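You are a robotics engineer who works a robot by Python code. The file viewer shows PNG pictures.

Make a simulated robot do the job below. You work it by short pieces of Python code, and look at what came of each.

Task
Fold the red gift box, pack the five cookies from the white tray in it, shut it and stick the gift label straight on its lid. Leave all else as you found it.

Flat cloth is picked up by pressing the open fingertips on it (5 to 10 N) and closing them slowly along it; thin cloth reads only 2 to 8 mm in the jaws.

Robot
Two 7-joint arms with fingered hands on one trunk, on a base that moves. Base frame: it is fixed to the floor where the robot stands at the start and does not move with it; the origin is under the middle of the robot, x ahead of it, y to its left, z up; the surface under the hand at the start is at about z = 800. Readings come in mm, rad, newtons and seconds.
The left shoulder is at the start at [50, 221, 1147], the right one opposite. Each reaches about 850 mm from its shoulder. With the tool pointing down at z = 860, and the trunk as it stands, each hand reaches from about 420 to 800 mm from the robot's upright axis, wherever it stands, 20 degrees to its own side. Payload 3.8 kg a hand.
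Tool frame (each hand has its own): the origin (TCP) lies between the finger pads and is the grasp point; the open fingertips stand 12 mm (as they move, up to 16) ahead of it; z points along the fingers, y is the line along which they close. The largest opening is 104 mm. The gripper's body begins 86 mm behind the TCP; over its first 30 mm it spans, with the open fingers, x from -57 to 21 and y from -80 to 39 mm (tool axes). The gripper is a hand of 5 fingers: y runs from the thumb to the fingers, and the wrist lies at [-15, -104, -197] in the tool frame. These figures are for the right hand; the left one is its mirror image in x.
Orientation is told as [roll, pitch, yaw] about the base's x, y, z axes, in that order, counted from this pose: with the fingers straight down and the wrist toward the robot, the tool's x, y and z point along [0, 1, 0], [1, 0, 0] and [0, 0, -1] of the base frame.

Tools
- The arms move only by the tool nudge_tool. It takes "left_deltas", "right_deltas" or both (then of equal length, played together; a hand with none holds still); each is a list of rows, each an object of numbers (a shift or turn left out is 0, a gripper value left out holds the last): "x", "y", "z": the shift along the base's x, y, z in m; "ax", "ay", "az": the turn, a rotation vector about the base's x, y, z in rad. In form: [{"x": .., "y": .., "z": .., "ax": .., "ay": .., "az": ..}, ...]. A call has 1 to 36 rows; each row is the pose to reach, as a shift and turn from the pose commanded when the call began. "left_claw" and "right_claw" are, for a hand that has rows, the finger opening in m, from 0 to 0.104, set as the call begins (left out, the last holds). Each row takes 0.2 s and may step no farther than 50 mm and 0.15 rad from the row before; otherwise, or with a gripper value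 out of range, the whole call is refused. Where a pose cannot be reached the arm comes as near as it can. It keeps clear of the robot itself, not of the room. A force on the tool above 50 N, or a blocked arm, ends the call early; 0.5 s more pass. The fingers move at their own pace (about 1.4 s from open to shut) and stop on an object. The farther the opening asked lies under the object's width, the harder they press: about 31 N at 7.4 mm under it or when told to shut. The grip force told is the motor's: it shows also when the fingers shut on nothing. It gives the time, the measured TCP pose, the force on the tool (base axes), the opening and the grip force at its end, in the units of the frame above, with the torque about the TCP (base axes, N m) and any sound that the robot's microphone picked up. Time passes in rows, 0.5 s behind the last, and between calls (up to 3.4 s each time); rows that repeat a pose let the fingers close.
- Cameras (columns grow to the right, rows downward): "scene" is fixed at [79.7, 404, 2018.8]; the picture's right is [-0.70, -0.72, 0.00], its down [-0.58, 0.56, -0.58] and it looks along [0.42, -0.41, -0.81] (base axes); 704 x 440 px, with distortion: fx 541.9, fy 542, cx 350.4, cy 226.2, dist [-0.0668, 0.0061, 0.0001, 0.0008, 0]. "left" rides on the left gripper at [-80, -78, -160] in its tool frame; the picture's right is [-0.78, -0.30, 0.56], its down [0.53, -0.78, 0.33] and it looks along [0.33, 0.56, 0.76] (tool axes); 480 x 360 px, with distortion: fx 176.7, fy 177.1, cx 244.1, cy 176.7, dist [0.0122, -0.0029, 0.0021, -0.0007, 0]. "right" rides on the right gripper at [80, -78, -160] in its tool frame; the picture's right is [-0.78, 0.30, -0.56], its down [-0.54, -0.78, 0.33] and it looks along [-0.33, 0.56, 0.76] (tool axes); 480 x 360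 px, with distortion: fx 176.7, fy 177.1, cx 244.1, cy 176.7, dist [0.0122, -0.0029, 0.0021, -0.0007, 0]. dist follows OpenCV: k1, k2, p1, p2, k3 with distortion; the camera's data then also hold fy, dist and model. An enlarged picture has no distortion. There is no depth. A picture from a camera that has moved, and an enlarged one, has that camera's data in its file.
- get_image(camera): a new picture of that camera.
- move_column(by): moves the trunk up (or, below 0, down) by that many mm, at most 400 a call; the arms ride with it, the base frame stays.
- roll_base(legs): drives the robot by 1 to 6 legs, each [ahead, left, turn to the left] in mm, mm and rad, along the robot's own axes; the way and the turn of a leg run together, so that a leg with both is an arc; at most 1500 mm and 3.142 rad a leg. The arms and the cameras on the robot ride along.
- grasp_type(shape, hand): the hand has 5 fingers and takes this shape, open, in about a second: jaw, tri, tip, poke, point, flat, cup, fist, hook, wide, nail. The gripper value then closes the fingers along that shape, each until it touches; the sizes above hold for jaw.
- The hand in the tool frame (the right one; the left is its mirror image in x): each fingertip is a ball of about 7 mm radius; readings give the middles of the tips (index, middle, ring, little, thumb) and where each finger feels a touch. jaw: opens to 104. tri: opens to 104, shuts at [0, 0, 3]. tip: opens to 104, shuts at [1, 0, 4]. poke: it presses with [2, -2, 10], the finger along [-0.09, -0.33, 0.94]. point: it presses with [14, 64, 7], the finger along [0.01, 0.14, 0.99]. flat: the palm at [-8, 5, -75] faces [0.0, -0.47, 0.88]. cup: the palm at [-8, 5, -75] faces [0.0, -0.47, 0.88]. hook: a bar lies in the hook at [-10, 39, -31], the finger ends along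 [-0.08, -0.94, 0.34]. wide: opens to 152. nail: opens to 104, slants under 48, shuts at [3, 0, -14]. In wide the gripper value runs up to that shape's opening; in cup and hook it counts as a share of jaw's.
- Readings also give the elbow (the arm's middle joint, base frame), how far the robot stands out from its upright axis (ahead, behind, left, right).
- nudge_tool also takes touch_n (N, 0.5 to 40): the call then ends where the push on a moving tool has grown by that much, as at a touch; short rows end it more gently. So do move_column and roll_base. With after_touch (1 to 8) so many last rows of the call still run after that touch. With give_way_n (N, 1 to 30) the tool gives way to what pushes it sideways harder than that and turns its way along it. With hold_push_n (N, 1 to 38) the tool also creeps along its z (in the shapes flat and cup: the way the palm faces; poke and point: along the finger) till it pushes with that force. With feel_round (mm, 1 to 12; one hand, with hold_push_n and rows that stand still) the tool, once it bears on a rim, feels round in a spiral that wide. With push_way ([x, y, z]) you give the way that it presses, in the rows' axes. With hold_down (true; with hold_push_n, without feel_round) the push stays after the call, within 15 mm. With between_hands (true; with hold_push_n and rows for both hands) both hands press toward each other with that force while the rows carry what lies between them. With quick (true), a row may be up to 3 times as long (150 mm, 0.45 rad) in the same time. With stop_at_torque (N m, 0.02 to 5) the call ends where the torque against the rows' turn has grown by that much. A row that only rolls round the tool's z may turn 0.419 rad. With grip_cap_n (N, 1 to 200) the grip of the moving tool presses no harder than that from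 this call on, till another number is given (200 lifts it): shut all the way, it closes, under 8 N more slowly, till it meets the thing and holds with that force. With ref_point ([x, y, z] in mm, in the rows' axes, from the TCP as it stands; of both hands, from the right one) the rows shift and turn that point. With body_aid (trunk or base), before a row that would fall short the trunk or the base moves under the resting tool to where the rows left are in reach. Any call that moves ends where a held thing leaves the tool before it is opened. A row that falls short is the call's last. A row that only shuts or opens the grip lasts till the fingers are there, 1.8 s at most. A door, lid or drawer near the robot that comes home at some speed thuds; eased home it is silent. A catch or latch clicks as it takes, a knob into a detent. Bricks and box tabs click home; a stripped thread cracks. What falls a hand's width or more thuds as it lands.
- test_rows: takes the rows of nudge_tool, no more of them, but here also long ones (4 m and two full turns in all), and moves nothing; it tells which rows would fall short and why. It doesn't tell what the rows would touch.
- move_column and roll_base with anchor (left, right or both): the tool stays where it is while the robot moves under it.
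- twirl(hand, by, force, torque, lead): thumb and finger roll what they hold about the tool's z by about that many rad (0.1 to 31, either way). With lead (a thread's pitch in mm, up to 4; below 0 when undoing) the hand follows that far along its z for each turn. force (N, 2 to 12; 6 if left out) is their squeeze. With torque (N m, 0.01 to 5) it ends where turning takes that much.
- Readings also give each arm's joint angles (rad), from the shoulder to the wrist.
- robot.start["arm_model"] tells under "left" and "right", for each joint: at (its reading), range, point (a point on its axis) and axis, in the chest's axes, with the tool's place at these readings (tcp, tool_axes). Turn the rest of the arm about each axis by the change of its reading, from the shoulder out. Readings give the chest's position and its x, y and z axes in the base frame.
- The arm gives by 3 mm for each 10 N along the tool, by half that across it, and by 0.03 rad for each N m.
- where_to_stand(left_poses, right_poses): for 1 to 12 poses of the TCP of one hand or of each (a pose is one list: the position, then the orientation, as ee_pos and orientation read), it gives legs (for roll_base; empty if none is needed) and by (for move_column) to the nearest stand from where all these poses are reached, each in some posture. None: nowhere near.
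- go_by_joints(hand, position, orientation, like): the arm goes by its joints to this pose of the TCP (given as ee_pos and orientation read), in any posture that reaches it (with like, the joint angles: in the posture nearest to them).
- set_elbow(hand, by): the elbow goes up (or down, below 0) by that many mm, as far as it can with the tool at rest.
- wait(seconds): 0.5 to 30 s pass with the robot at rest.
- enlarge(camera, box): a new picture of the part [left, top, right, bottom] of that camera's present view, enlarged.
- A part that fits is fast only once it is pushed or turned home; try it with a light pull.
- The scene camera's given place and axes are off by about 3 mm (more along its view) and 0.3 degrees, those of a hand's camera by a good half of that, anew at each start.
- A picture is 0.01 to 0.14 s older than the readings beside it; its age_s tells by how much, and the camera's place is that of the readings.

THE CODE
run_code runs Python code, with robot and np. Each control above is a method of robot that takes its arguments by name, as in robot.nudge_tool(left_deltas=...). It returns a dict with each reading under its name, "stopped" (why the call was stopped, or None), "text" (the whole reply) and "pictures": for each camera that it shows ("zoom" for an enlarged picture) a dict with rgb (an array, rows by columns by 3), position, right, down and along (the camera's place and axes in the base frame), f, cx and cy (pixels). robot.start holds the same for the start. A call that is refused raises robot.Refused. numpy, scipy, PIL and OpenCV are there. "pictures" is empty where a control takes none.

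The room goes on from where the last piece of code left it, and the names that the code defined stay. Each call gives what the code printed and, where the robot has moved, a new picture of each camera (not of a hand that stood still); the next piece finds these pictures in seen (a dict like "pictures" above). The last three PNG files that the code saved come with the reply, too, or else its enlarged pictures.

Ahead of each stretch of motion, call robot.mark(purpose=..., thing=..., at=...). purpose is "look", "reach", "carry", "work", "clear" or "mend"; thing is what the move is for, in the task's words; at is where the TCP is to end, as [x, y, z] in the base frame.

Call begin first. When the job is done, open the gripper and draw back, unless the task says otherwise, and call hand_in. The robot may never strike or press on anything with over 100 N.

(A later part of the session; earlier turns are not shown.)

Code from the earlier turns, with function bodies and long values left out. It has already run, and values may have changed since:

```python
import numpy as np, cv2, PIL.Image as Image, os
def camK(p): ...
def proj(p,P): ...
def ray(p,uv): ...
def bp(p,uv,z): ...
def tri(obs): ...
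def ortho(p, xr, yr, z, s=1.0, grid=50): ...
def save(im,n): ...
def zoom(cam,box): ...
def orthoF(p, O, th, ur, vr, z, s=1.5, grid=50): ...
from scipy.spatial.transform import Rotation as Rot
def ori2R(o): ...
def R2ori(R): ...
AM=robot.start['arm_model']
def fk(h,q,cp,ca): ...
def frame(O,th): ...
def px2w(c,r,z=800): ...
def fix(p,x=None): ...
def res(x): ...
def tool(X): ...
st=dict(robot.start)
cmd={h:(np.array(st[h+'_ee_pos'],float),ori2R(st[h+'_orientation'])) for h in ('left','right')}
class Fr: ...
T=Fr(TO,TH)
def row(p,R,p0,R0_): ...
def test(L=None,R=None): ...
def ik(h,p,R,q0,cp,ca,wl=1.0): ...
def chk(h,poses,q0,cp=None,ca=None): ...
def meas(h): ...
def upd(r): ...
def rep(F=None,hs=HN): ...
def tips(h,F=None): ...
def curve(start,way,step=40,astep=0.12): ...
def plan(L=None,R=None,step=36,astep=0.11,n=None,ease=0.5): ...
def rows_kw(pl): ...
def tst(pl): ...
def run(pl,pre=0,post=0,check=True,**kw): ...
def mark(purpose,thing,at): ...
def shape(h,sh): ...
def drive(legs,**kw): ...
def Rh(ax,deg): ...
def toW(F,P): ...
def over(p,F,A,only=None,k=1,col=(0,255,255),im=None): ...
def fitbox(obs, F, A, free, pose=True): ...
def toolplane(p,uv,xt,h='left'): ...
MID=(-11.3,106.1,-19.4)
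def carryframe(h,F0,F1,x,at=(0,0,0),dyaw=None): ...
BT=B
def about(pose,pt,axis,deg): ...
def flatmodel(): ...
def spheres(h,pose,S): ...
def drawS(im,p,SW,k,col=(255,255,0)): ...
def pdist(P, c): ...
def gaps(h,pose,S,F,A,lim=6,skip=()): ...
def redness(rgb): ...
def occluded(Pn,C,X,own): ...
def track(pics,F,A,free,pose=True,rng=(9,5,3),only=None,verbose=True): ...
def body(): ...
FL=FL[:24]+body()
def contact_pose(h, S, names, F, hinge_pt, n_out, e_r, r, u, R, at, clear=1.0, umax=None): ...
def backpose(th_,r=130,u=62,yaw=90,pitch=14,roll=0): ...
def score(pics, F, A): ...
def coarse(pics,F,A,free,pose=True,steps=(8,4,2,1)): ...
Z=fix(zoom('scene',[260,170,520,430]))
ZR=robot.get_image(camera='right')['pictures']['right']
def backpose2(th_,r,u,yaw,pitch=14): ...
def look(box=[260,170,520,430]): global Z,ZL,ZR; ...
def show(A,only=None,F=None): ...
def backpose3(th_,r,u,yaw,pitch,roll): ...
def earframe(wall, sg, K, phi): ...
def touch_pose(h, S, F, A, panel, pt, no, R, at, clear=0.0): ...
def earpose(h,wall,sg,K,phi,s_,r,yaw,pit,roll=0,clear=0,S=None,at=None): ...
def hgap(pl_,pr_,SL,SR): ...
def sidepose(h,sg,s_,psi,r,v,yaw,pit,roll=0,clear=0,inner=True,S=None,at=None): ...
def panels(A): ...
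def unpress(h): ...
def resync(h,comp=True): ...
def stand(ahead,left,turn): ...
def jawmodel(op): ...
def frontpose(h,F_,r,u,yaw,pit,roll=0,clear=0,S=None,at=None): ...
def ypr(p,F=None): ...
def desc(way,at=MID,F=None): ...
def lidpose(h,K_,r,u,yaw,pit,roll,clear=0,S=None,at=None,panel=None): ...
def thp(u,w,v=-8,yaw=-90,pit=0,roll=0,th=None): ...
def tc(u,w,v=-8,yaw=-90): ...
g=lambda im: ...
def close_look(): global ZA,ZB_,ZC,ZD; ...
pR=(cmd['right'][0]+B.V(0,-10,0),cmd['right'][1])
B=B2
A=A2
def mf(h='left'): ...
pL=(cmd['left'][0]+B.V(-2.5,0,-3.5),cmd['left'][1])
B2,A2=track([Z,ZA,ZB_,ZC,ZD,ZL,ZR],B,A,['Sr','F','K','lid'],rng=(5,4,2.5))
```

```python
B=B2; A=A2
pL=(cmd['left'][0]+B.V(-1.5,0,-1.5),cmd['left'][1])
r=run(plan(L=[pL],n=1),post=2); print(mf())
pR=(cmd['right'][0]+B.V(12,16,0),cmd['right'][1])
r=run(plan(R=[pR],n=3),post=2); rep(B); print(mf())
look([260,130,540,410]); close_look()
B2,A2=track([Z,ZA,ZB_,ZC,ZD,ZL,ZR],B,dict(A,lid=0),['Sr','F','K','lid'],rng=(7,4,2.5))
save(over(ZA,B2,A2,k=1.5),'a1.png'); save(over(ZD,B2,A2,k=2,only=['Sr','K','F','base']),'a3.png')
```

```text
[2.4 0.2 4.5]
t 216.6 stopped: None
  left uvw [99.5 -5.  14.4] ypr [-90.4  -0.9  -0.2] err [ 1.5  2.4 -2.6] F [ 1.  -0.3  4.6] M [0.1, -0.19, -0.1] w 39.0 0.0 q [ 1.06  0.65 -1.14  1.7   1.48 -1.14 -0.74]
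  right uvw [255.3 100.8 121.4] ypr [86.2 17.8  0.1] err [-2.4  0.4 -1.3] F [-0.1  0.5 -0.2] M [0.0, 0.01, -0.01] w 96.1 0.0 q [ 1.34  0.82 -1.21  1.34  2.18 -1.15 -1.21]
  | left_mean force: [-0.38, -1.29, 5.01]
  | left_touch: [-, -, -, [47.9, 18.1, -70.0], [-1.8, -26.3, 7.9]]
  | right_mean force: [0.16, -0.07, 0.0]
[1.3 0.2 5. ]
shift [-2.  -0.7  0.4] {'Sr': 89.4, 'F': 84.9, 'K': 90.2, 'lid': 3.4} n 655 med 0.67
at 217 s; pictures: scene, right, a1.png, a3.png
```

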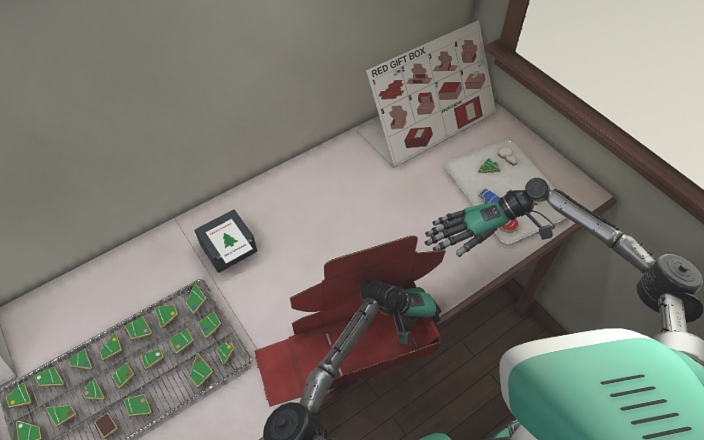

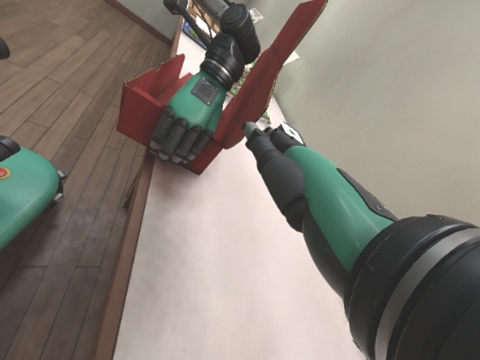

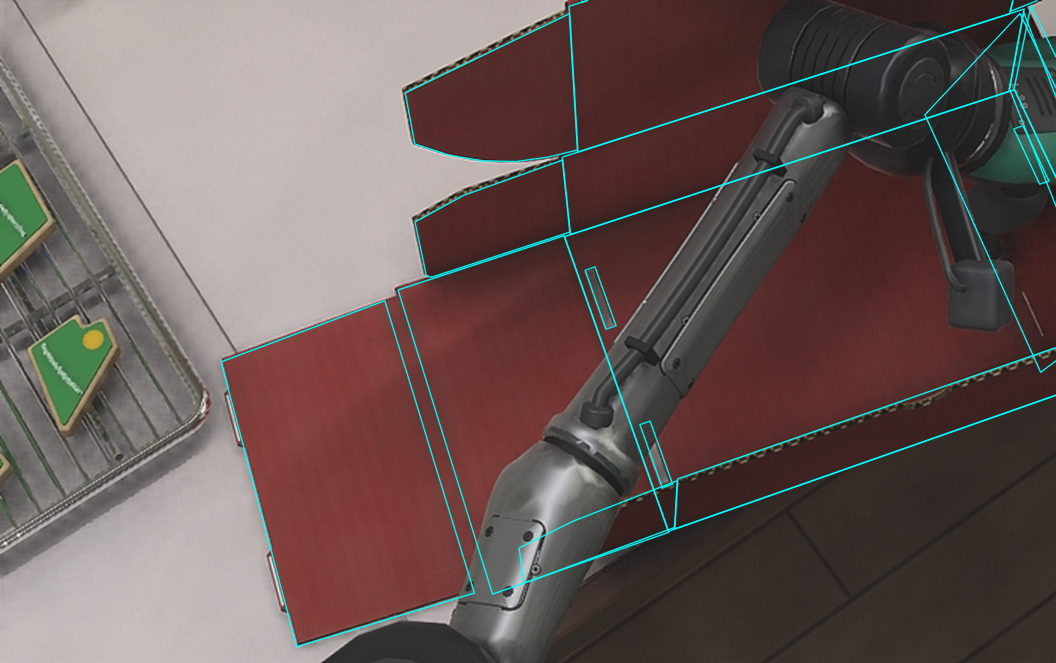

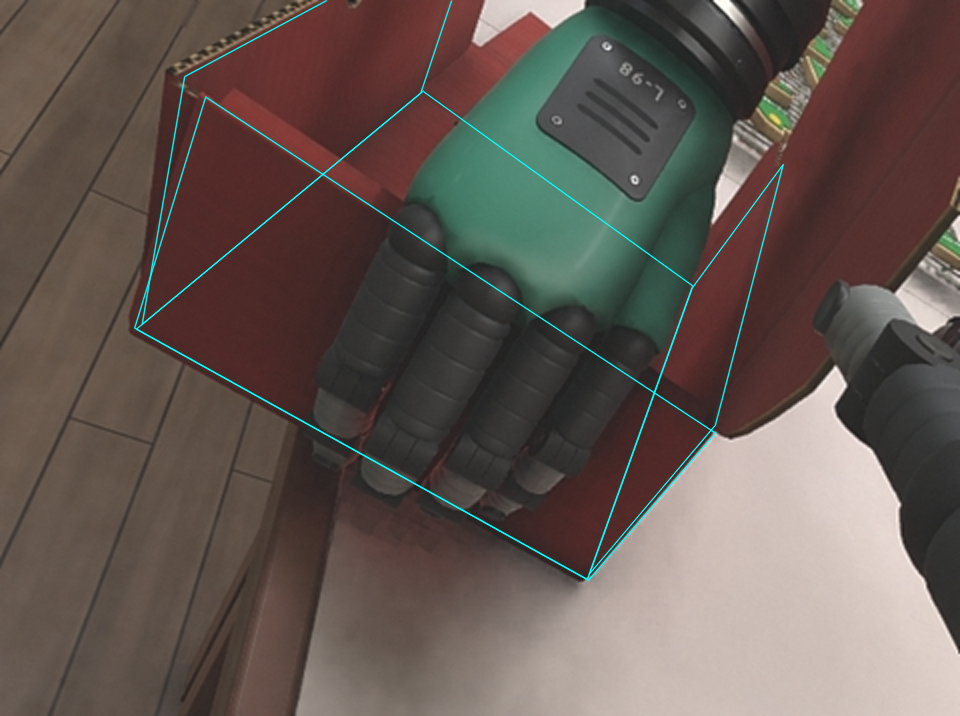

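```python
B=B2; A=A2; A.update(Ir=158,Jr=88)
w=[B.pose(205,128,165,84,18,0,at=MID),B.pose(232,70,135,80,16,0,at=MID),B.pose(222,-40,92,74,14,0,at=MID),B.pose(175,-112,70,68,12,0,at=MID),B.pose(118,-124,66,66,12,0,at=MID)]
for F_,cl in [(85,6),(90.5,0)]:
    p,n,A_=frontpose('right',F_,64,88,66,12,0,cl); w.append(p); print(F_,n,gaps('right',p,FL,B,A_))
pl=plan(R=w); print(len(pl['right']),tst(pl)); JM=jawmodel(40)
for p in pl['right']: print(B.inv(p[0]+p[1]@MID).round(),gaps('right',p,FL,B,A,lim=12),hgap(meas('left'),p,JM,FL))
```

```text
85 r0 {}
90.5 r0 {'F': ('r0', 1.0), 'eFr': ('r0', 5.6), 'Ir': ('r0', 4.1)}
15 right hand would fall short: row 12, 13 (row 12: joint 4 at its end (1 is at the shoulder); short by 10.0 mm and 0.0 rad; another posture of the arm reaches the last pose; with body_aid the robot looks for a place from which the rows are in reach)
[186. 128. 171.] {} (112.8, 'l4', 'i0')
[205. 128. 165.] {} (120.7, 'l4', 'i0')
[213. 113. 156.] {} (113.7, 'l4', 'i0')
[225.  85. 142.] {} (107.1, 'l4', 'm0')
[236.  58. 129.] {} (103.7, 'l4', 'm0')
[238.  27. 116.] {} (99.8, 'r4', 'm0')
[232.  -7. 104.] {} (87.2, 'm2', 'm0')
[223. -38.  93.] {} (82.9, 'm2', 'm0')
[211. -69.  83.] {} (84.3, 'i4', 'm0')
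[194. -98.  74.] {} (89.0, 'i2', 'r0')
[ 170. -114.   69.] {} (85.1, 'i4', 'r0')
[ 141. -121.   68.] {} (77.5, 'i4', 'r0')
[ 115. -124.   66.] {} (74.7, 'i4', 'r0')
[  91. -118.   63.] {'F': ('r0', 10.1), 'eFr': ('r0', 11.6)} (61.5, 'i4', 'l0')
[  88. -102.   66.] {'F': ('r0', -5.6), 'eFr': ('r0.22', 2.3), 'Sr': ('r0.22', 6.8), 'Ir': ('r0', 4.1)} (45.6, 'i4', 'l0')
at 217 s; pictures: scene
```

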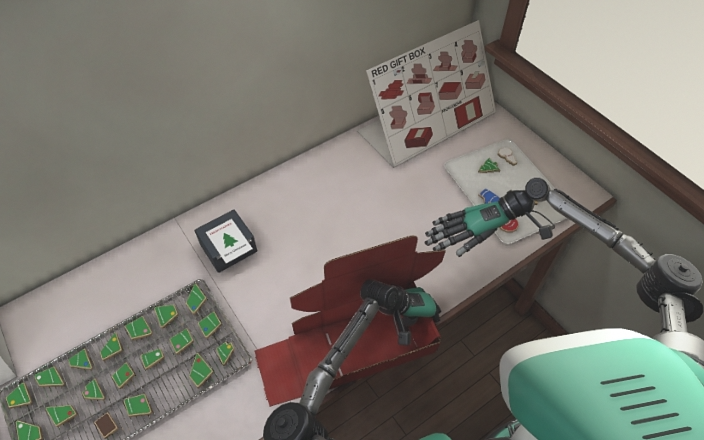

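```python
w=[B.pose(205,128,165,84,18,0,at=MID),B.pose(228,70,135,82,16,0,at=MID),B.pose(215,-40,92,80,14,0,at=MID),B.pose(170,-112,70,78,12,0,at=MID),B.pose(112,-122,66,76,12,0,at=MID)]
for F_,cl in [(85,6),(90.5,0)]:
    p,n,A_=frontpose('right',F_,64,80,75,12,0,cl); w.append(p); print(F_,n,gaps('right',p,FL,B,A_))
pl=plan(R=w,n=17); t=tst(pl); print(len(pl['right']),t)
for p in pl['right'][-7:]: print(B.inv(p[0]+p[1]@MID).round(),gaps('right',p,FL,B,A,lim=12),hgap(meas('left'),p,JM,FL))
if 'every row' in t:
    mark('mend','red gift box: front wall upright',w[-1][0])
    r=run(pl,post=2); rep(B); print(mf(),mf('right'))
    look([260,130,540,410]); close_look()
    B2,A2=track([Z,ZA,ZB_,ZC,ZL,ZR],B,dict(A,F=89),['Sr','F','K','lid'],rng=(7,4,2.5))
    save(over(ZA,B2,A2,k=1.5),'a1.png'); save(g(ZC['rgb']),'a2.png')
```

```text
85 l0 {}
90.5 r0 {'F': ('r0', 1.0), 'eFr': ('l0', 2.4), 'Sr': ('l0', -1.5)}
17 every row is in reach
[187. -99.  74.] {} (81.2, 'i2', 'r0')
[ 165. -114.   69.] {} (78.1, 'i4', 'r0')
[ 139. -119.   68.] {} (70.9, 'i4', 'r0')
[ 113. -122.   66.] {} (63.0, 'i4', 'l0')
[  88. -127.   63.] {} (62.2, 'i4', 'l0')
[  79. -122.   62.] {'F': ('l0', 3.2), 'eFr': ('l0', 3.2), 'Sr': ('l0', 5.2)} (56.7, 'i4', 'l0')
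[  80. -105.   66.] {'F': ('r0', -5.6), 'Ir': ('r0', 7.3), 'eFr': ('r0.22', -1.4), 'Sr': ('l0', -1.5)} (38.7, 'i4', 'l0')
t 220.9 stopped: None
  left uvw [100.9  -5.   14.1] ypr [-90.7  -0.7  -0.4] err [ 1.8  2.9 -2.9] F [-1.5  1.8  3.6] M [0.13, -0.02, -0.06] w 41.3 0.1 q [ 1.06  0.65 -1.14  1.7   1.49 -1.14 -0.74]
  right uvw [ 172.7 -144.3   24.3] ypr [75.1 11.7  0.4] err [-2.4  1.9 -0.9] F [ 1.1 -3.3 -1. ] M [-0.03, -0.08, 0.09] w 96.1 0.0 q [ 0.99  1.18 -1.4   2.37  1.17 -0.58 -0.19]
  | left_mean force: [2.47, -0.61, 3.6]
  | left_touch: [-, -, -, [47.5, 16.1, -71.7], [-0.7, -27.9, 7.8]]
  | right_mean force: [-2.97, -0.21, -0.72]
  | right_touch: [-, -, -, [-55.7, 81.6, -32.9], -]
[-0.5  2.5  3.6] [ 1.4 -2.6 -0.7]
shift [-3.1  4.6  1.3] {'Sr': 86.1, 'F': 85.3, 'K': 83.4, 'lid': 34.0} n 492 med 0.44
at 221 s; pictures: scene, right, a1.png, a2.png
```

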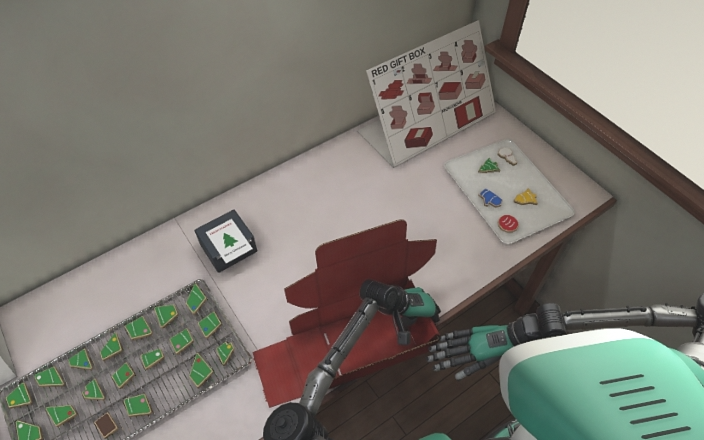

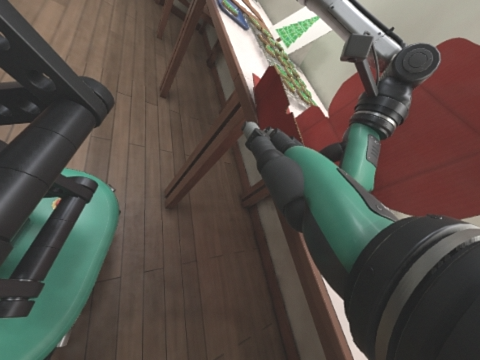

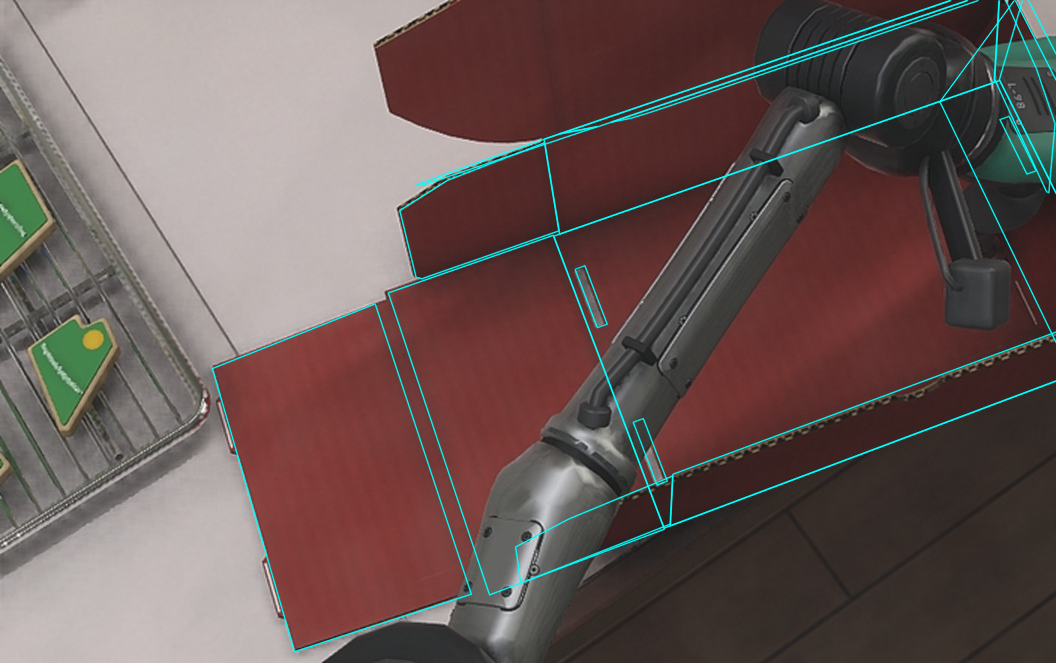

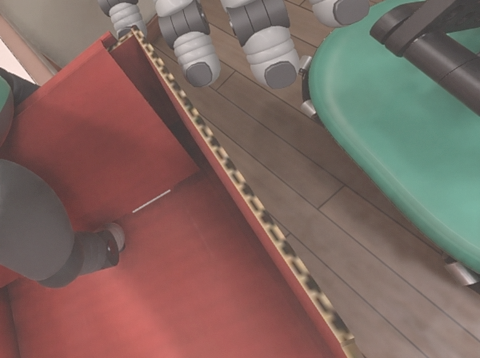

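```python
B2,A2=track([Z,ZA,ZB_,ZC,ZL,ZR],B2,dict(A2,K=84,lid=3),['Sr','F','K','lid'],rng=(5,4,2.5)); B=B2; A=A2
p,R_=meas('right'); print('little touch',B.inv(p+R_@np.array([-55.7,81.6,-32.9])).round(1)); print(tips('right',B)); print(tips('left',B))
p,R_=meas('left'); print('L touches',B.inv(p+R_@np.array([47.5,16.1,-71.7])).round(1),B.inv(p+R_@np.array([-0.7,-27.9,7.8])).round(1))
z1=zoom('left',[200,125,340,275]); save(g(z1['rgb']),'a1.png'); save(over(Z,B,A,k=1.5),'a2.png')
for yw in (75,66,60):
  for u_ in (45,60):
    p,n,A_=frontpose('right',90.5,64,u_,yw,12,0,0); q,e,pts=ik('right',p[0],p[1],np.array(st['right_joint angles']),st['chest position'],st['chest axes']); print(yw,u_,n,gaps('right',p,FL,B,A_),round(e,1),q.round(2),hgap(meas('left'),p,JM,FL))
print(AM['right']['range'])
```

```text
shift [-0.4 -0.  -0. ] {'Sr': 85.8, 'F': 85.3, 'K': 83.3, 'lid': 2.7} n 570 med 0.48
little touch [118.1 -78.7  72.7]
[[  83.8 -139.6   66.5]
 [  80.5 -114.6   64.3]
 [  94.3  -96.1   67.6]
 [ 125.   -82.    73.8]
 [ 117.5 -178.9   82.2]]
[[130.5 -19.   10.5]
 [131.3  -1.5   9.2]
 [133.4  15.9  13.7]
 [135.   28.7  25.9]
 [ 74.8 -10.2  11.6]]
L touches [122.8  35.5  85.3] [ 76.2 -11.7   6.6]
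75 45 l0 {'F': ('l0', 1.0)} 0.0 [ 0.78  1.02 -1.18  2.35  1.05 -0.73 -0.14] (47.1, 't3', 'l0')
75 60 l0 {'F': ('l0', 1.0), 'eFr': ('l0', 5.3), 'Ir': ('l0', 4.5), 'Sr': ('l0.22', 4.5)} 0.0 [ 0.77  1.08 -1.17  2.36  1.11 -0.7  -0.19] (47.7, 'i4', 'l0')
66 45 l0 {'F': ('l0', 1.0)} 0.0 [ 0.68  1.   -1.16  2.43  0.74 -0.78  0.17] (48.6, 't3', 'l0')
66 60 l0 {'F': ('l0', 1.0), 'eFr': ('l0', 2.4), 'Ir': ('l0', 3.9), 'Sr': ('l0.22', 5.9)} 0.0 [ 0.68  1.06 -1.15  2.44  0.78 -0.73  0.14] (46.6, 'i4', 'l0')
60 45 l0 {'F': ('l0', 1.0)} 0.0 [ 0.61  0.96 -1.14  2.46  0.55 -0.85  0.35] (49.4, 't3', 'l0')
60 60 l0 {'F': ('l0', 1.0), 'eFr': ('l0', 1.4), 'Sr': ('l0', 5.5), 'Ir': ('l0', 4.1)} 0.0 [ 0.61  1.03 -1.13  2.48  0.58 -0.8   0.33] (46.1, 'i4', 'l0')
[[-1.15192, 2.96706], [-0.40143, 2.56563], [-2.56563, 2.56563], [0.03491, 2.51327], [-2.86234, 2.86234], [-2.00713, 2.00713], [-3.00197, 3.00197]]
at 221 s; pictures: a1.png, a2.png
```

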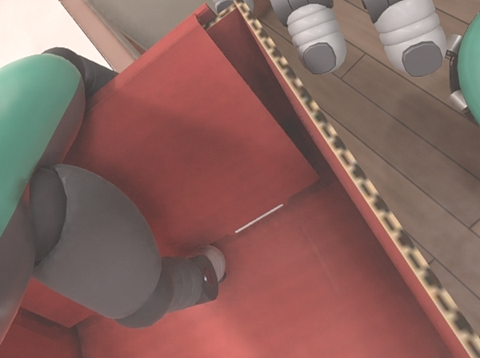

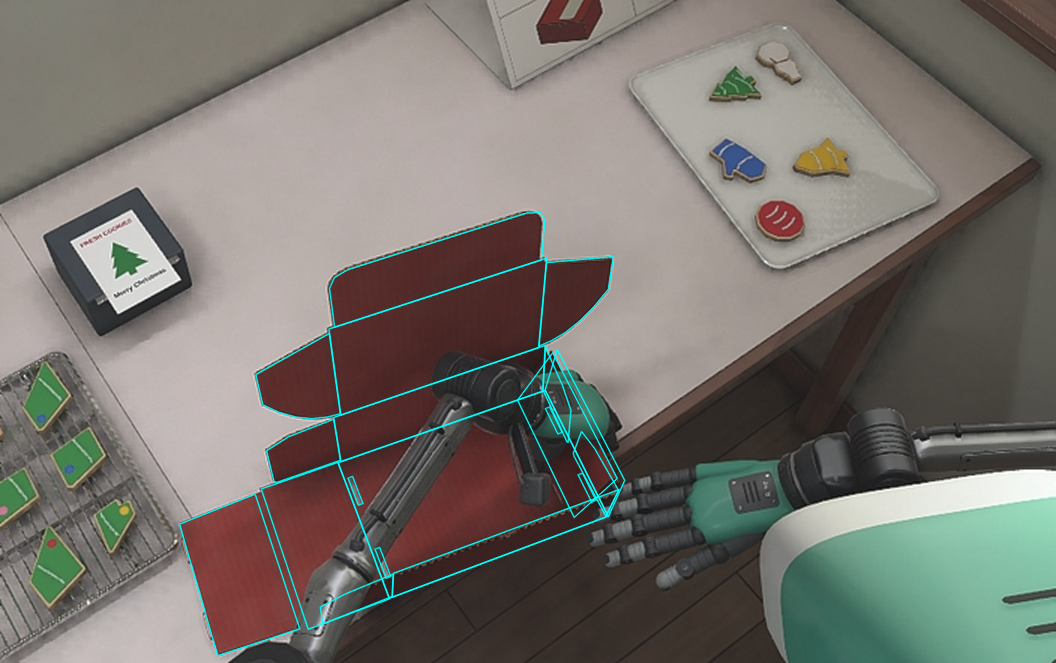

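```python
cL0=cmd['left']
r=upd(robot.nudge_tool(**rows_kw({'left':[cmd['left']]*3}),hold_push_n=9,hold_down=True,push_way=[0,0,-1])); print(mf())
pr=meas('right'); cr=cmd['right']
w=[(cr[0]+B.V(-4,-12,0),cr[1]),(cr[0]+B.V(-28,-14,0),cr[1]),(cr[0]+B.V(-34,-2.0,0),cr[1])]
r=run(plan(R=w,n=6),post=2); rep(B); print(mf(),mf('right')); print(tips('right',B))
look([260,130,540,410]); close_look()
B2,A2=track([Z,ZA,ZB_,ZC,ZL,ZR],B,dict(A,F=90),['Sr','F','K','lid'],rng=(5,4,2.5))
save(over(ZA,B2,A2,k=1.5),'a1.png'); save(g(ZC['rgb']),'a2.png')
```

```text
[-0.7  2.3  8.2]
t 224.1 stopped: None
  left uvw [104.1 -12.3  13.9] ypr [-91.9  -0.7  -0.3] err [ 1.5  3.1 -3.1] F [-0.2  1.  10. ] M [0.22, -0.08, -0.06] w 30.4 0.0 q [ 1.06  0.65 -1.14  1.7   1.48 -1.14 -0.74]
  right uvw [ 140.5 -153.8   26. ] ypr [73.9 12.3  0. ] err [-2.1  0.   0.8] F [ 2.3 -3.8 -0.7] M [0.05, -0.3, 0.03] w 96.1 0.1 q [ 0.97  1.05 -1.38  2.36  1.02 -0.64 -0.03]
  | left_mean force: [2.15, 1.46, 8.53]
  | left_touch: [-, -, -, -, [-2.7, -22.2, 10.2]]
  | right_mean force: [-4.37, -1.76, 0.93]
  | right_touch: [-, -, -, [-54.0, 81.9, -35.9], -]
[-2.2  1.4  8.5] [ 3.3 -3.3  0.9]
[[  51.7 -140.9   69. ]
 [  48.4 -115.9   67. ]
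 [  62.2  -97.4   70.3]
 [  90.9  -83.7   77.7]
 [  85.4 -180.4   84. ]]
shift [ 2.2  3.7 -2.1] {'Sr': 89.8, 'F': 91.1, 'K': 82.4, 'lid': 3.3} n 97 med 0.74
at 224 s; pictures: scene, right, left, a1.png, a2.png
```

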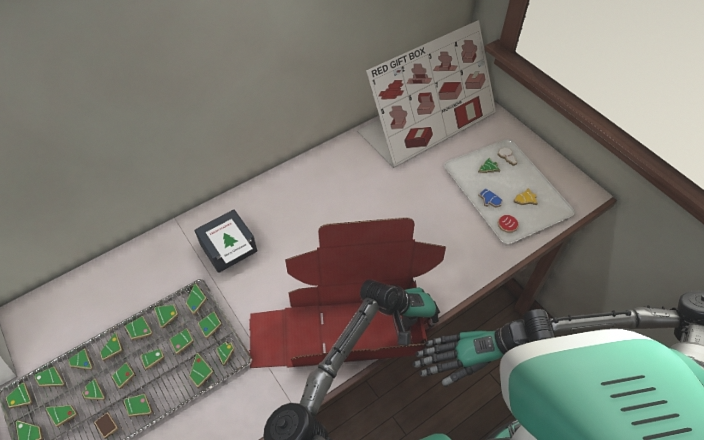

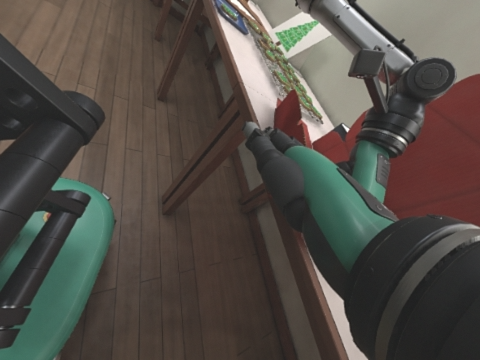

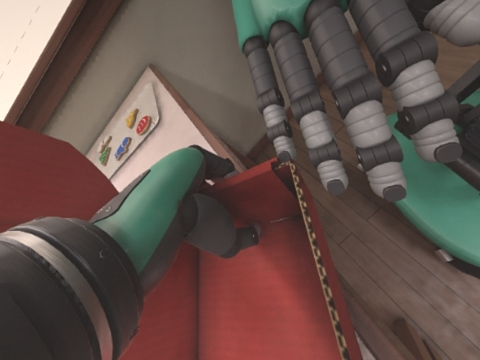

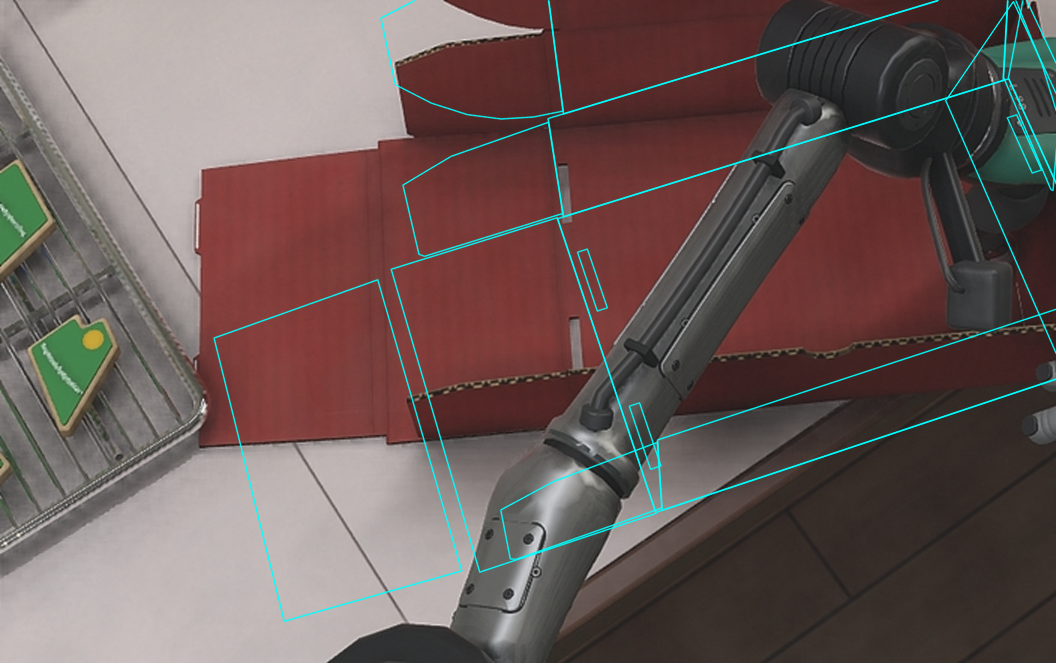

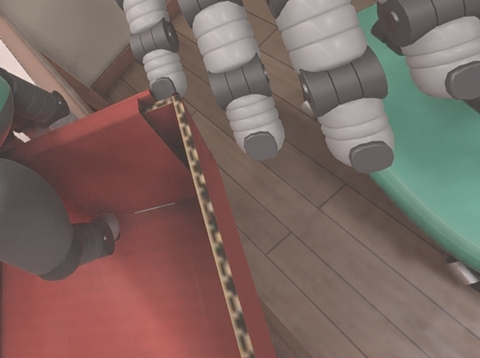

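```python
def rotF(F,c,deg):
    c=toW(F,np.array([c[0],c[1],0.])); Rz=Rot.from_rotvec([0,0,np.radians(deg)]).as_matrix()
    return Fr(c+Rz@(F.P(0,0)-c),F.th+np.radians(deg))
Bold=B
B1,A1=coarse([Z,ZA,ZL],rotF(B,(76,-12),-16),dict(A,F=87,Sr=88),['F','K'])
B2,A2=track([Z,ZA,ZB_,ZC,ZL,ZR],B1,A1,['Sr','F','K','lid'],rng=(7,4,2.5)); print(np.degrees(B2.th-Bold.th),np.degrees(B2.th-T.th),BT.inv(B2.P(0,0)))
B=B2; A=A2; rep(B); print(tips('right',B)); print(tips('left',B))
p,R_=meas('right'); print('little touch',B.inv(p+R_@np.array([-54,81.9,-35.9])).round(1))
z1=zoom('left',[230,125,340,255]); save(g(z1['rgb']),'a1.png'); save(over(Z,B,A,k=1.5),'a2.png')
s0=robot.start['pictures']['scene']['rgb']; s1=robot.get_image(camera='scene')['pictures']['scene']['rgb']
save(cv2.resize(np.hstack([s0[270:420,140:290],s1[270:420,140:290]]),None,fx=3.5,fy=3.5,interpolation=cv2.INTER_CUBIC),'a3.png')
```

```text
coarse [-5.6  3.5  0.5] {'F': np.float64(105.0), 'K': np.float64(75.3)} 16809.0
shift [-3.7  0.2  0.5] {'Sr': 89.0, 'F': 103.7, 'K': 81.5, 'lid': -5.9} n 313 med 0.84
-15.034675099003241 -29.044572518305912 [-70.82874777  38.3271869    0.        ]
t 224.1 stopped: None
  left uvw [112.2 -10.   13.9] ypr [-76.9  -0.7  -0.3] err [ 1.5  3.1 -3.1] F [-0.5  0.9 10. ] M [0.22, -0.08, -0.06] w 30.4 0.0 q [ 1.06  0.65 -1.14  1.7   1.48 -1.14 -0.74]
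  right uvw [ 184.1 -137.3   26. ] ypr [88.9 12.3  0. ] err [-2.1  0.   0.8] F [ 3.2 -3.1 -0.7] M [0.05, -0.3, 0.03] w 96.1 0.1 q [ 0.97  1.05 -1.38  2.36  1.02 -0.64 -0.03]
  | left_mean force: [2.15, 1.46, 8.53]
  | left_touch: [-, -, -, -, [-2.7, -22.2, 10.2]]
  | right_mean force: [-4.37, -1.76, 0.93]
  | right_touch: [-, -, -, [-54.0, 81.9, -35.9], -]
[[  94.9 -147.8   69. ]
 [  85.2 -124.5   67. ]
 [  93.8 -103.1   70.3]
 [ 117.9  -82.5   77.7]
 [ 137.8 -177.3   84. ]]
[[133.3 -11.8   9.5]
 [131.2   6.1   9.3]
 [123.   21.3  14. ]
 [130.4  37.2  25.2]
 [ 90.7 -14.3  11.9]]
little touch [112.7 -82.   78.5]
at 224 s; pictures: a1.png, a2.png, a3.png
```

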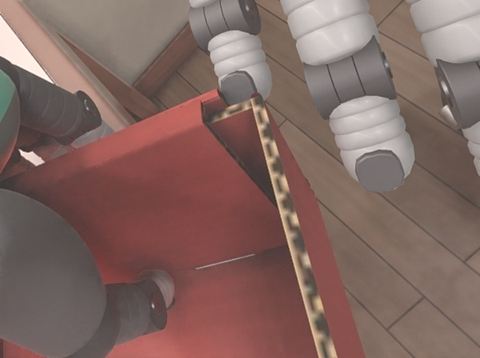

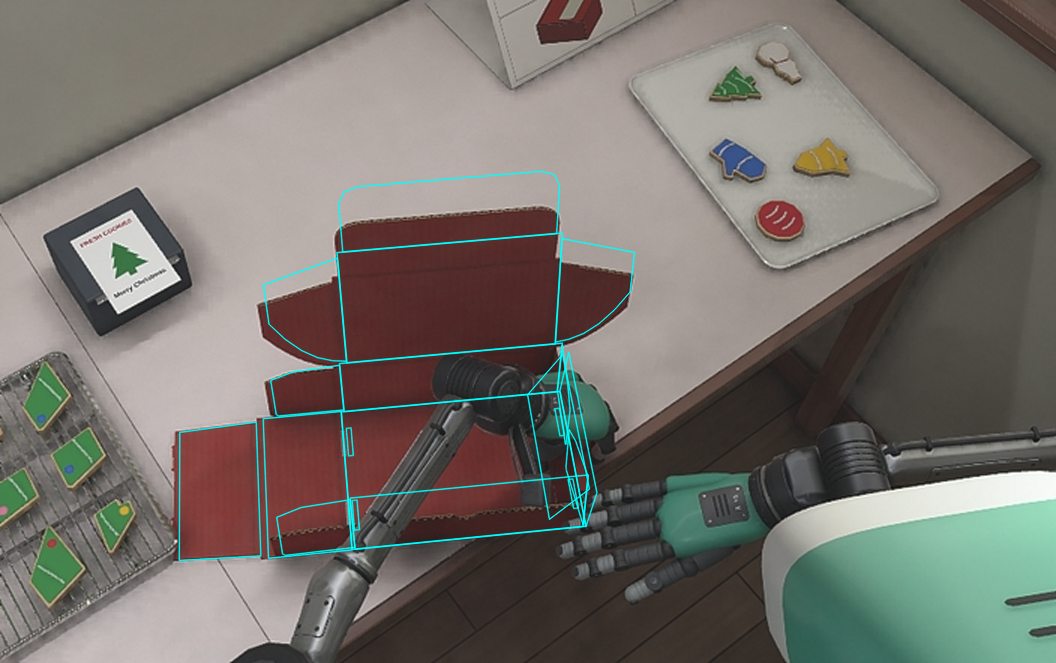

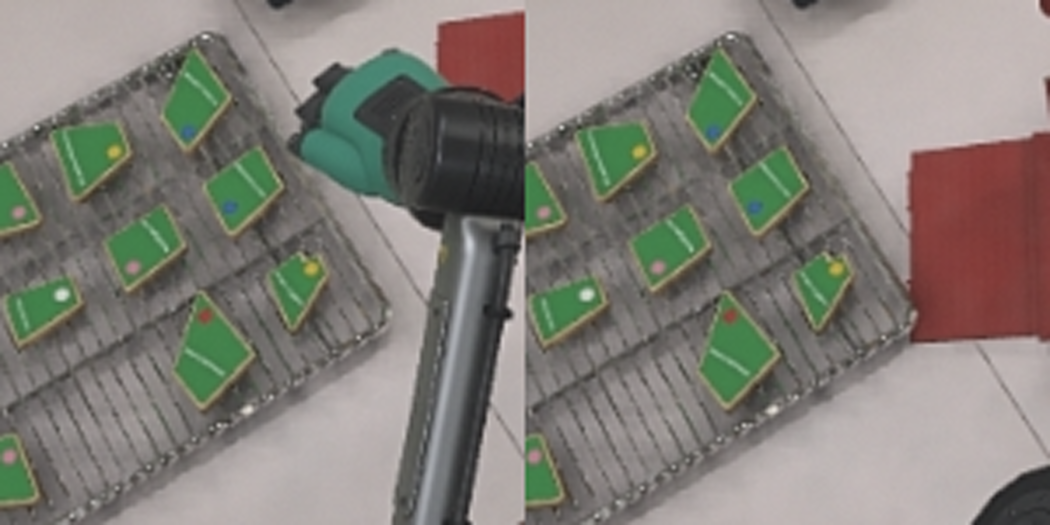

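```python
B1=Fr(B.P(-3,0),B.th)
B2,A2=track([Z,ZA,ZB_,ZC,ZL,ZR],B1,dict(A,F=86,K=85,lid=3,Ir=168),['Sr','F','K','lid'],rng=(6,4,2.5)); B=B2; A=A2
print(np.degrees(B.th-T.th),BT.inv(B.P(0,0))); rep(B); print(tips('right',B)); print(tips('left',B))
for z in (803,806): print(B.inv(bp(z1,[(255,254)],z)[0]).round(1),B.inv(bp(z1,[(197,268)],z)[0]).round(1))
z2=fix(zoom('scene',[385,305,445,365])); save(g(z2['rgb']),'a1.png'); save(over(Z,B,A,k=1.5),'a2.png'); save(over(z1,B,A,k=2,only=['Sr','F','base','Ir','slot']),'a3.png')
```

```text
shift [-2.7 -0.  -0.1] {'Sr': 88.5, 'F': 84.3, 'K': 84.4, 'lid': 2.0} n 503 med 0.8
-29.110724980570165 [-75.81432304  41.0466552    0.        ]
t 224.1 stopped: None
  left uvw [117.9  -9.9  13.9] ypr [-76.8  -0.7  -0.3] err [ 1.5  3.1 -3.1] F [-0.5  0.9 10. ] M [0.22, -0.08, -0.06] w 30.4 0.0 q [ 1.06  0.65 -1.14  1.7   1.48 -1.14 -0.74]
  right uvw [ 189.9 -137.1   26. ] ypr [89.  12.3  0. ] err [-2.1  0.   0.8] F [ 3.2 -3.1 -0.7] M [0.05, -0.3, 0.03] w 96.1 0.1 q [ 0.97  1.05 -1.38  2.36  1.02 -0.64 -0.03]
  | left_mean force: [2.15, 1.46, 8.53]
  | left_touch: [-, -, -, -, [-2.7, -22.2, 10.2]]
  | right_mean force: [-4.37, -1.76, 0.93]
  | right_touch: [-, -, -, [-54.0, 81.9, -35.9], -]
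[[ 100.8 -147.7   69. ]
 [  91.  -124.4   67. ]
 [  99.6 -102.9   70.3]
 [ 123.7  -82.3   77.7]
 [ 143.6 -177.    84. ]]
[[139.  -11.6   9.5]
 [136.9   6.3   9.3]
 [128.7  21.5  14. ]
 [136.1  37.4  25.2]
 [ 96.4 -14.2  11.9]]
[102.6 -51.1   3. ] [102.9 -27.9   3. ]
[101.9 -52.    6. ] [102.2 -29.2   6. ]
at 224 s; pictures: a1.png, a2.png, a3.png
```

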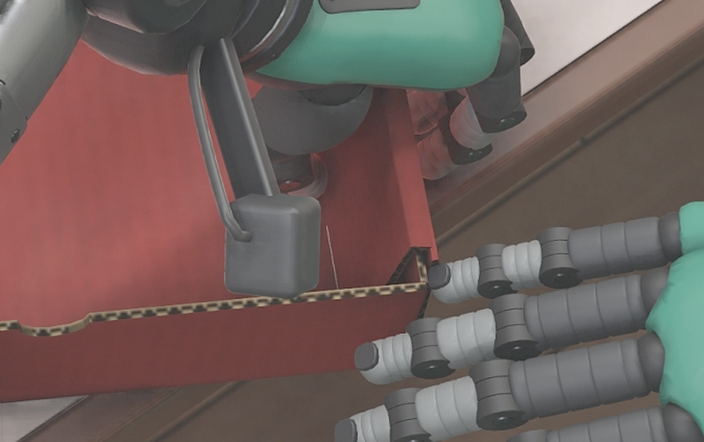

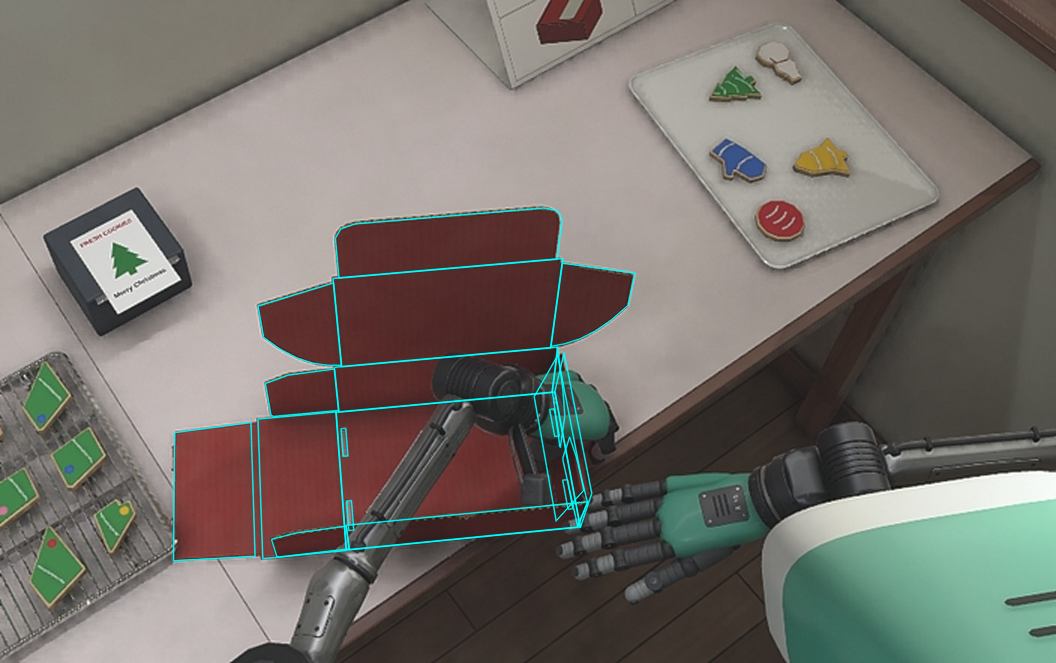

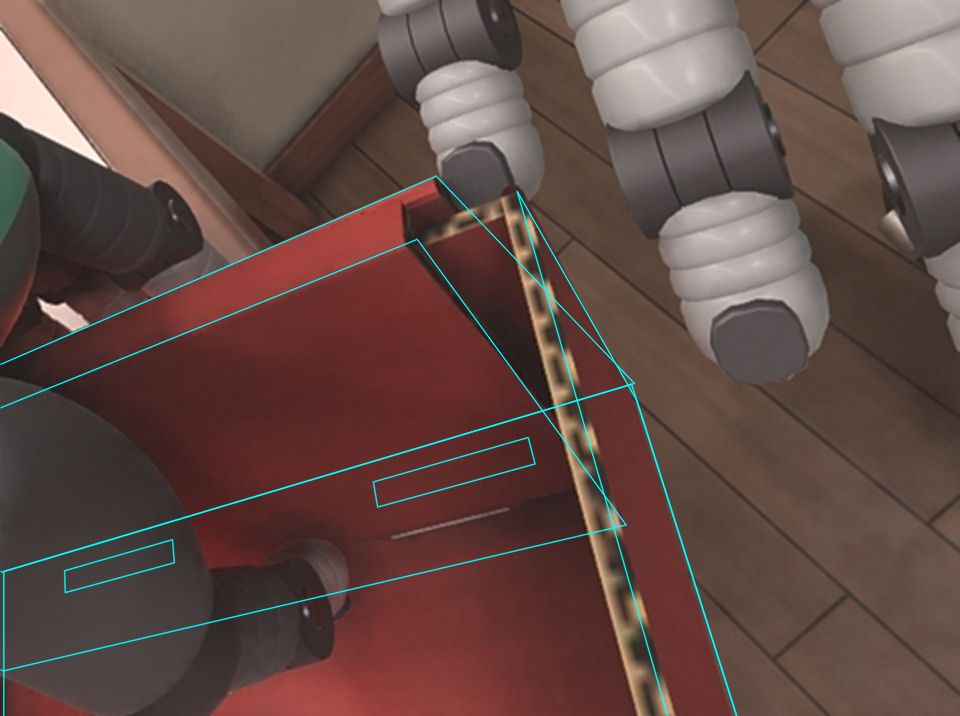

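```python
cr=cmd['right']
mark('clear','red gift box',cr[0]+B.V(30,-28,0))
r=run(plan(R=[(cr[0]+B.V(14,-8,0),cr[1]),(cr[0]+B.V(30,-28,0),cr[1])],n=3))
p,R_=meas('left'); cmd['left']=(p+np.array([0,0,-0.3*8.5]),cL0[1]); print(B.inv(cmd['left'][0]),B.inv(cL0[0]))
tgt=(cmd['left'][0]+B.V(0,0,5.5),cmd['left'][1])
mark('work','red gift box: right inner panel',tgt[0])
r=run(plan(L=[tgt],n=1),post=5,left_claw=0.0,grip_cap_n=16); rep(B); print(tips('left',B))
look([260,130,540,410]); close_look()
B2,A2=track([Z,ZA,ZB_,ZC,ZL,ZR],B,dict(A,Ir=178),['Sr','F','K','lid'],rng=(9,6,4,2.5))
z1=zoom('left',[230,125,340,255]); save(g(z1['rgb']),'a1.png'); save(over(Z,B2,A2,k=1.5),'a2.png')
```

```text
[118.74935882 -10.59041589  12.15      ] [121.30140776  -9.13694323  17.        ]
t 227.3 stopped: None
  left uvw [117.4  -9.6  14.1] ypr [-76.8  -0.3  -0.5] err [ 1.6  0.4 -3.6] F [ 0.6 -0.6  0.3] M [-0.02, 0.01, 0.0] w 19.8 5.5 q [ 1.06  0.65 -1.14  1.7   1.49 -1.14 -0.74]
  right uvw [ 220.  -163.5   25. ] ypr [89.  11.6  0.3] err [-0.9 -1.1 -0.2] F [ 0.3 -0.5  0.8] M [-0.04, 0.03, 0.0] w 96.1 0.1 q [ 0.92  1.19 -1.39  2.47  0.97 -0.6  -0.02]
  | left_mean force: [0.02, -0.21, 0.36]
  | left_touch: [[-3.6, 0.9, 4.9], [13.2, 5.1, 4.2], -, -, [-1.3, -25.2, 5.9]]
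  | right_mean force: [-0.33, 0.07, 0.05]
[[125.6 -14.2   9.4]
 [125.8   3.5  10. ]
 [125.2  20.6  13. ]
 [131.5  38.2  25.7]
 [ 86.5 -18.   11.1]]
shift [-1.1  0.3  0.1] {'Sr': 89.1, 'F': 84.3, 'K': 85.2, 'lid': 1.3} n 506 med 0.76
at 227 s; pictures: scene, right, left, a1.png, a2.png
```

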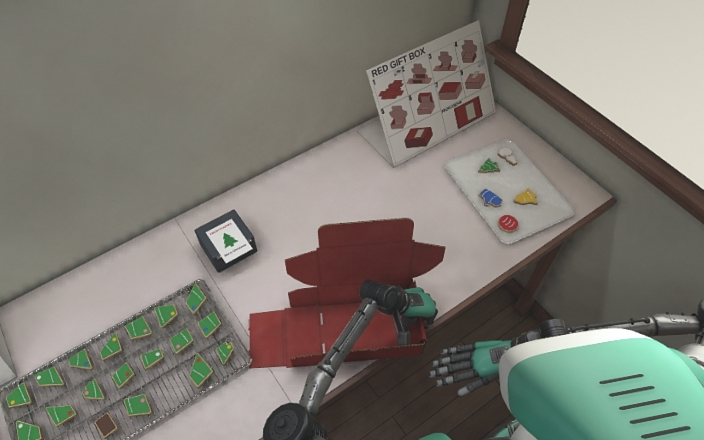

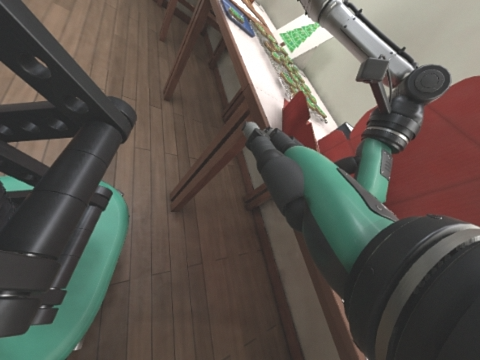

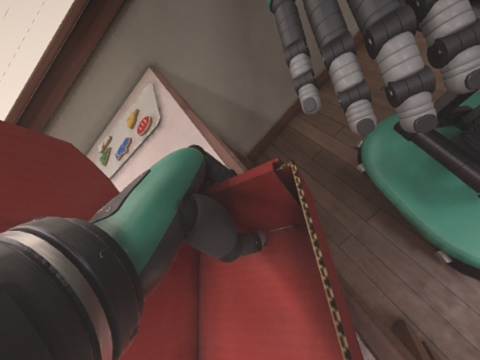

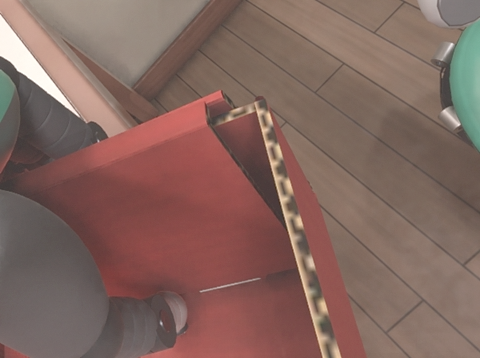

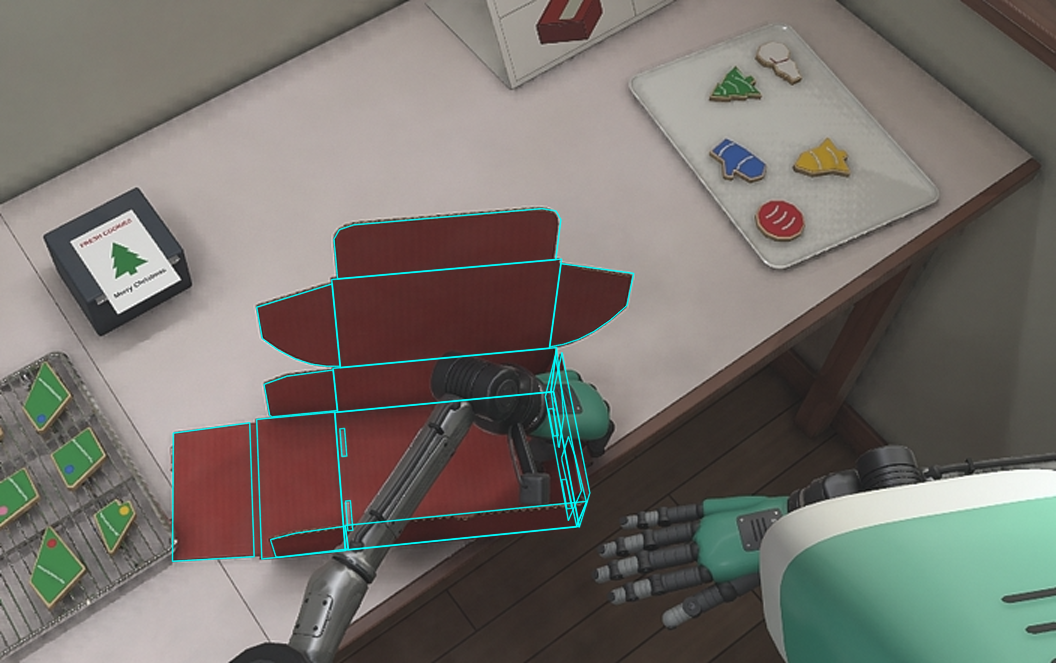

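```python
B=B2; A=A2
tgt=(cmd['left'][0]+B.V(2,0,1),cmd['left'][1])
r=run(plan(L=[tgt],n=1),post=6,left_claw=0.0,grip_cap_n=16); rep(B); print(tips('left',B)); print(st['left_fingertips'])
look([260,130,540,410]); close_look()
B2,A2=track([Z,ZA,ZB_,ZC,ZL,ZR],B,dict(A,Ir=178),['Sr','F','K','lid'],rng=(9,6,4,2.5))
z1=zoom('left',[230,125,340,255]); save(g(z1['rgb']),'a1.png'); save(over(Z,B2,A2,k=1.5),'a2.png')
```

```text
t 228.9 stopped: None
  left uvw [121.5 -10.7  16.3] ypr [-77.   -0.4  -0.5] err [ 0.5 -0.  -2.4] F [-0.3  0.9  0.3] M [-0.04, 0.01, 0.0] w 5.1 15.9 q [ 1.06  0.65 -1.14  1.7   1.49 -1.14 -0.73]
  right uvw [ 220.8 -164.2   24.9] ypr [88.8 11.6  0.3] err [-0.9 -1.2 -0.3] F [ 0.2 -0.3 -0.2] M [0.0, 0.0, 0.0] w 96.1 0.0 q [ 0.92  1.19 -1.39  2.47  0.97 -0.6  -0.02]
  | left_mean force: [-0.17, 0.02, -0.17]
  | left_touch: [[-3.9, -4.1, 2.7], [10.6, -1.2, 4.0], -, -, [-1.1, -13.0, 2.0]]
  | right_mean force: [0.02, 0.05, -0.15]
[[122.9 -16.1  13. ]
 [123.2  -0.2  12.2]
 [125.1  17.9  17.3]
 [130.7  35.7  27.5]
 [104.2 -14.3  14.7]]
[[-5.5, 0.1, 3.3], [9.9, 4.0, 4.0], [27.1, 9.9, -1.3], [43.1, 19.3, -11.7], [0.4, -17.7, 1.7]]
shift [-4.  -2.9  1.1] {'Sr': 89.0, 'F': 85.3, 'K': 84.4, 'lid': 1.9} n 537 med 0.87
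at 229 s; pictures: scene, left, a1.png, a2.png
```

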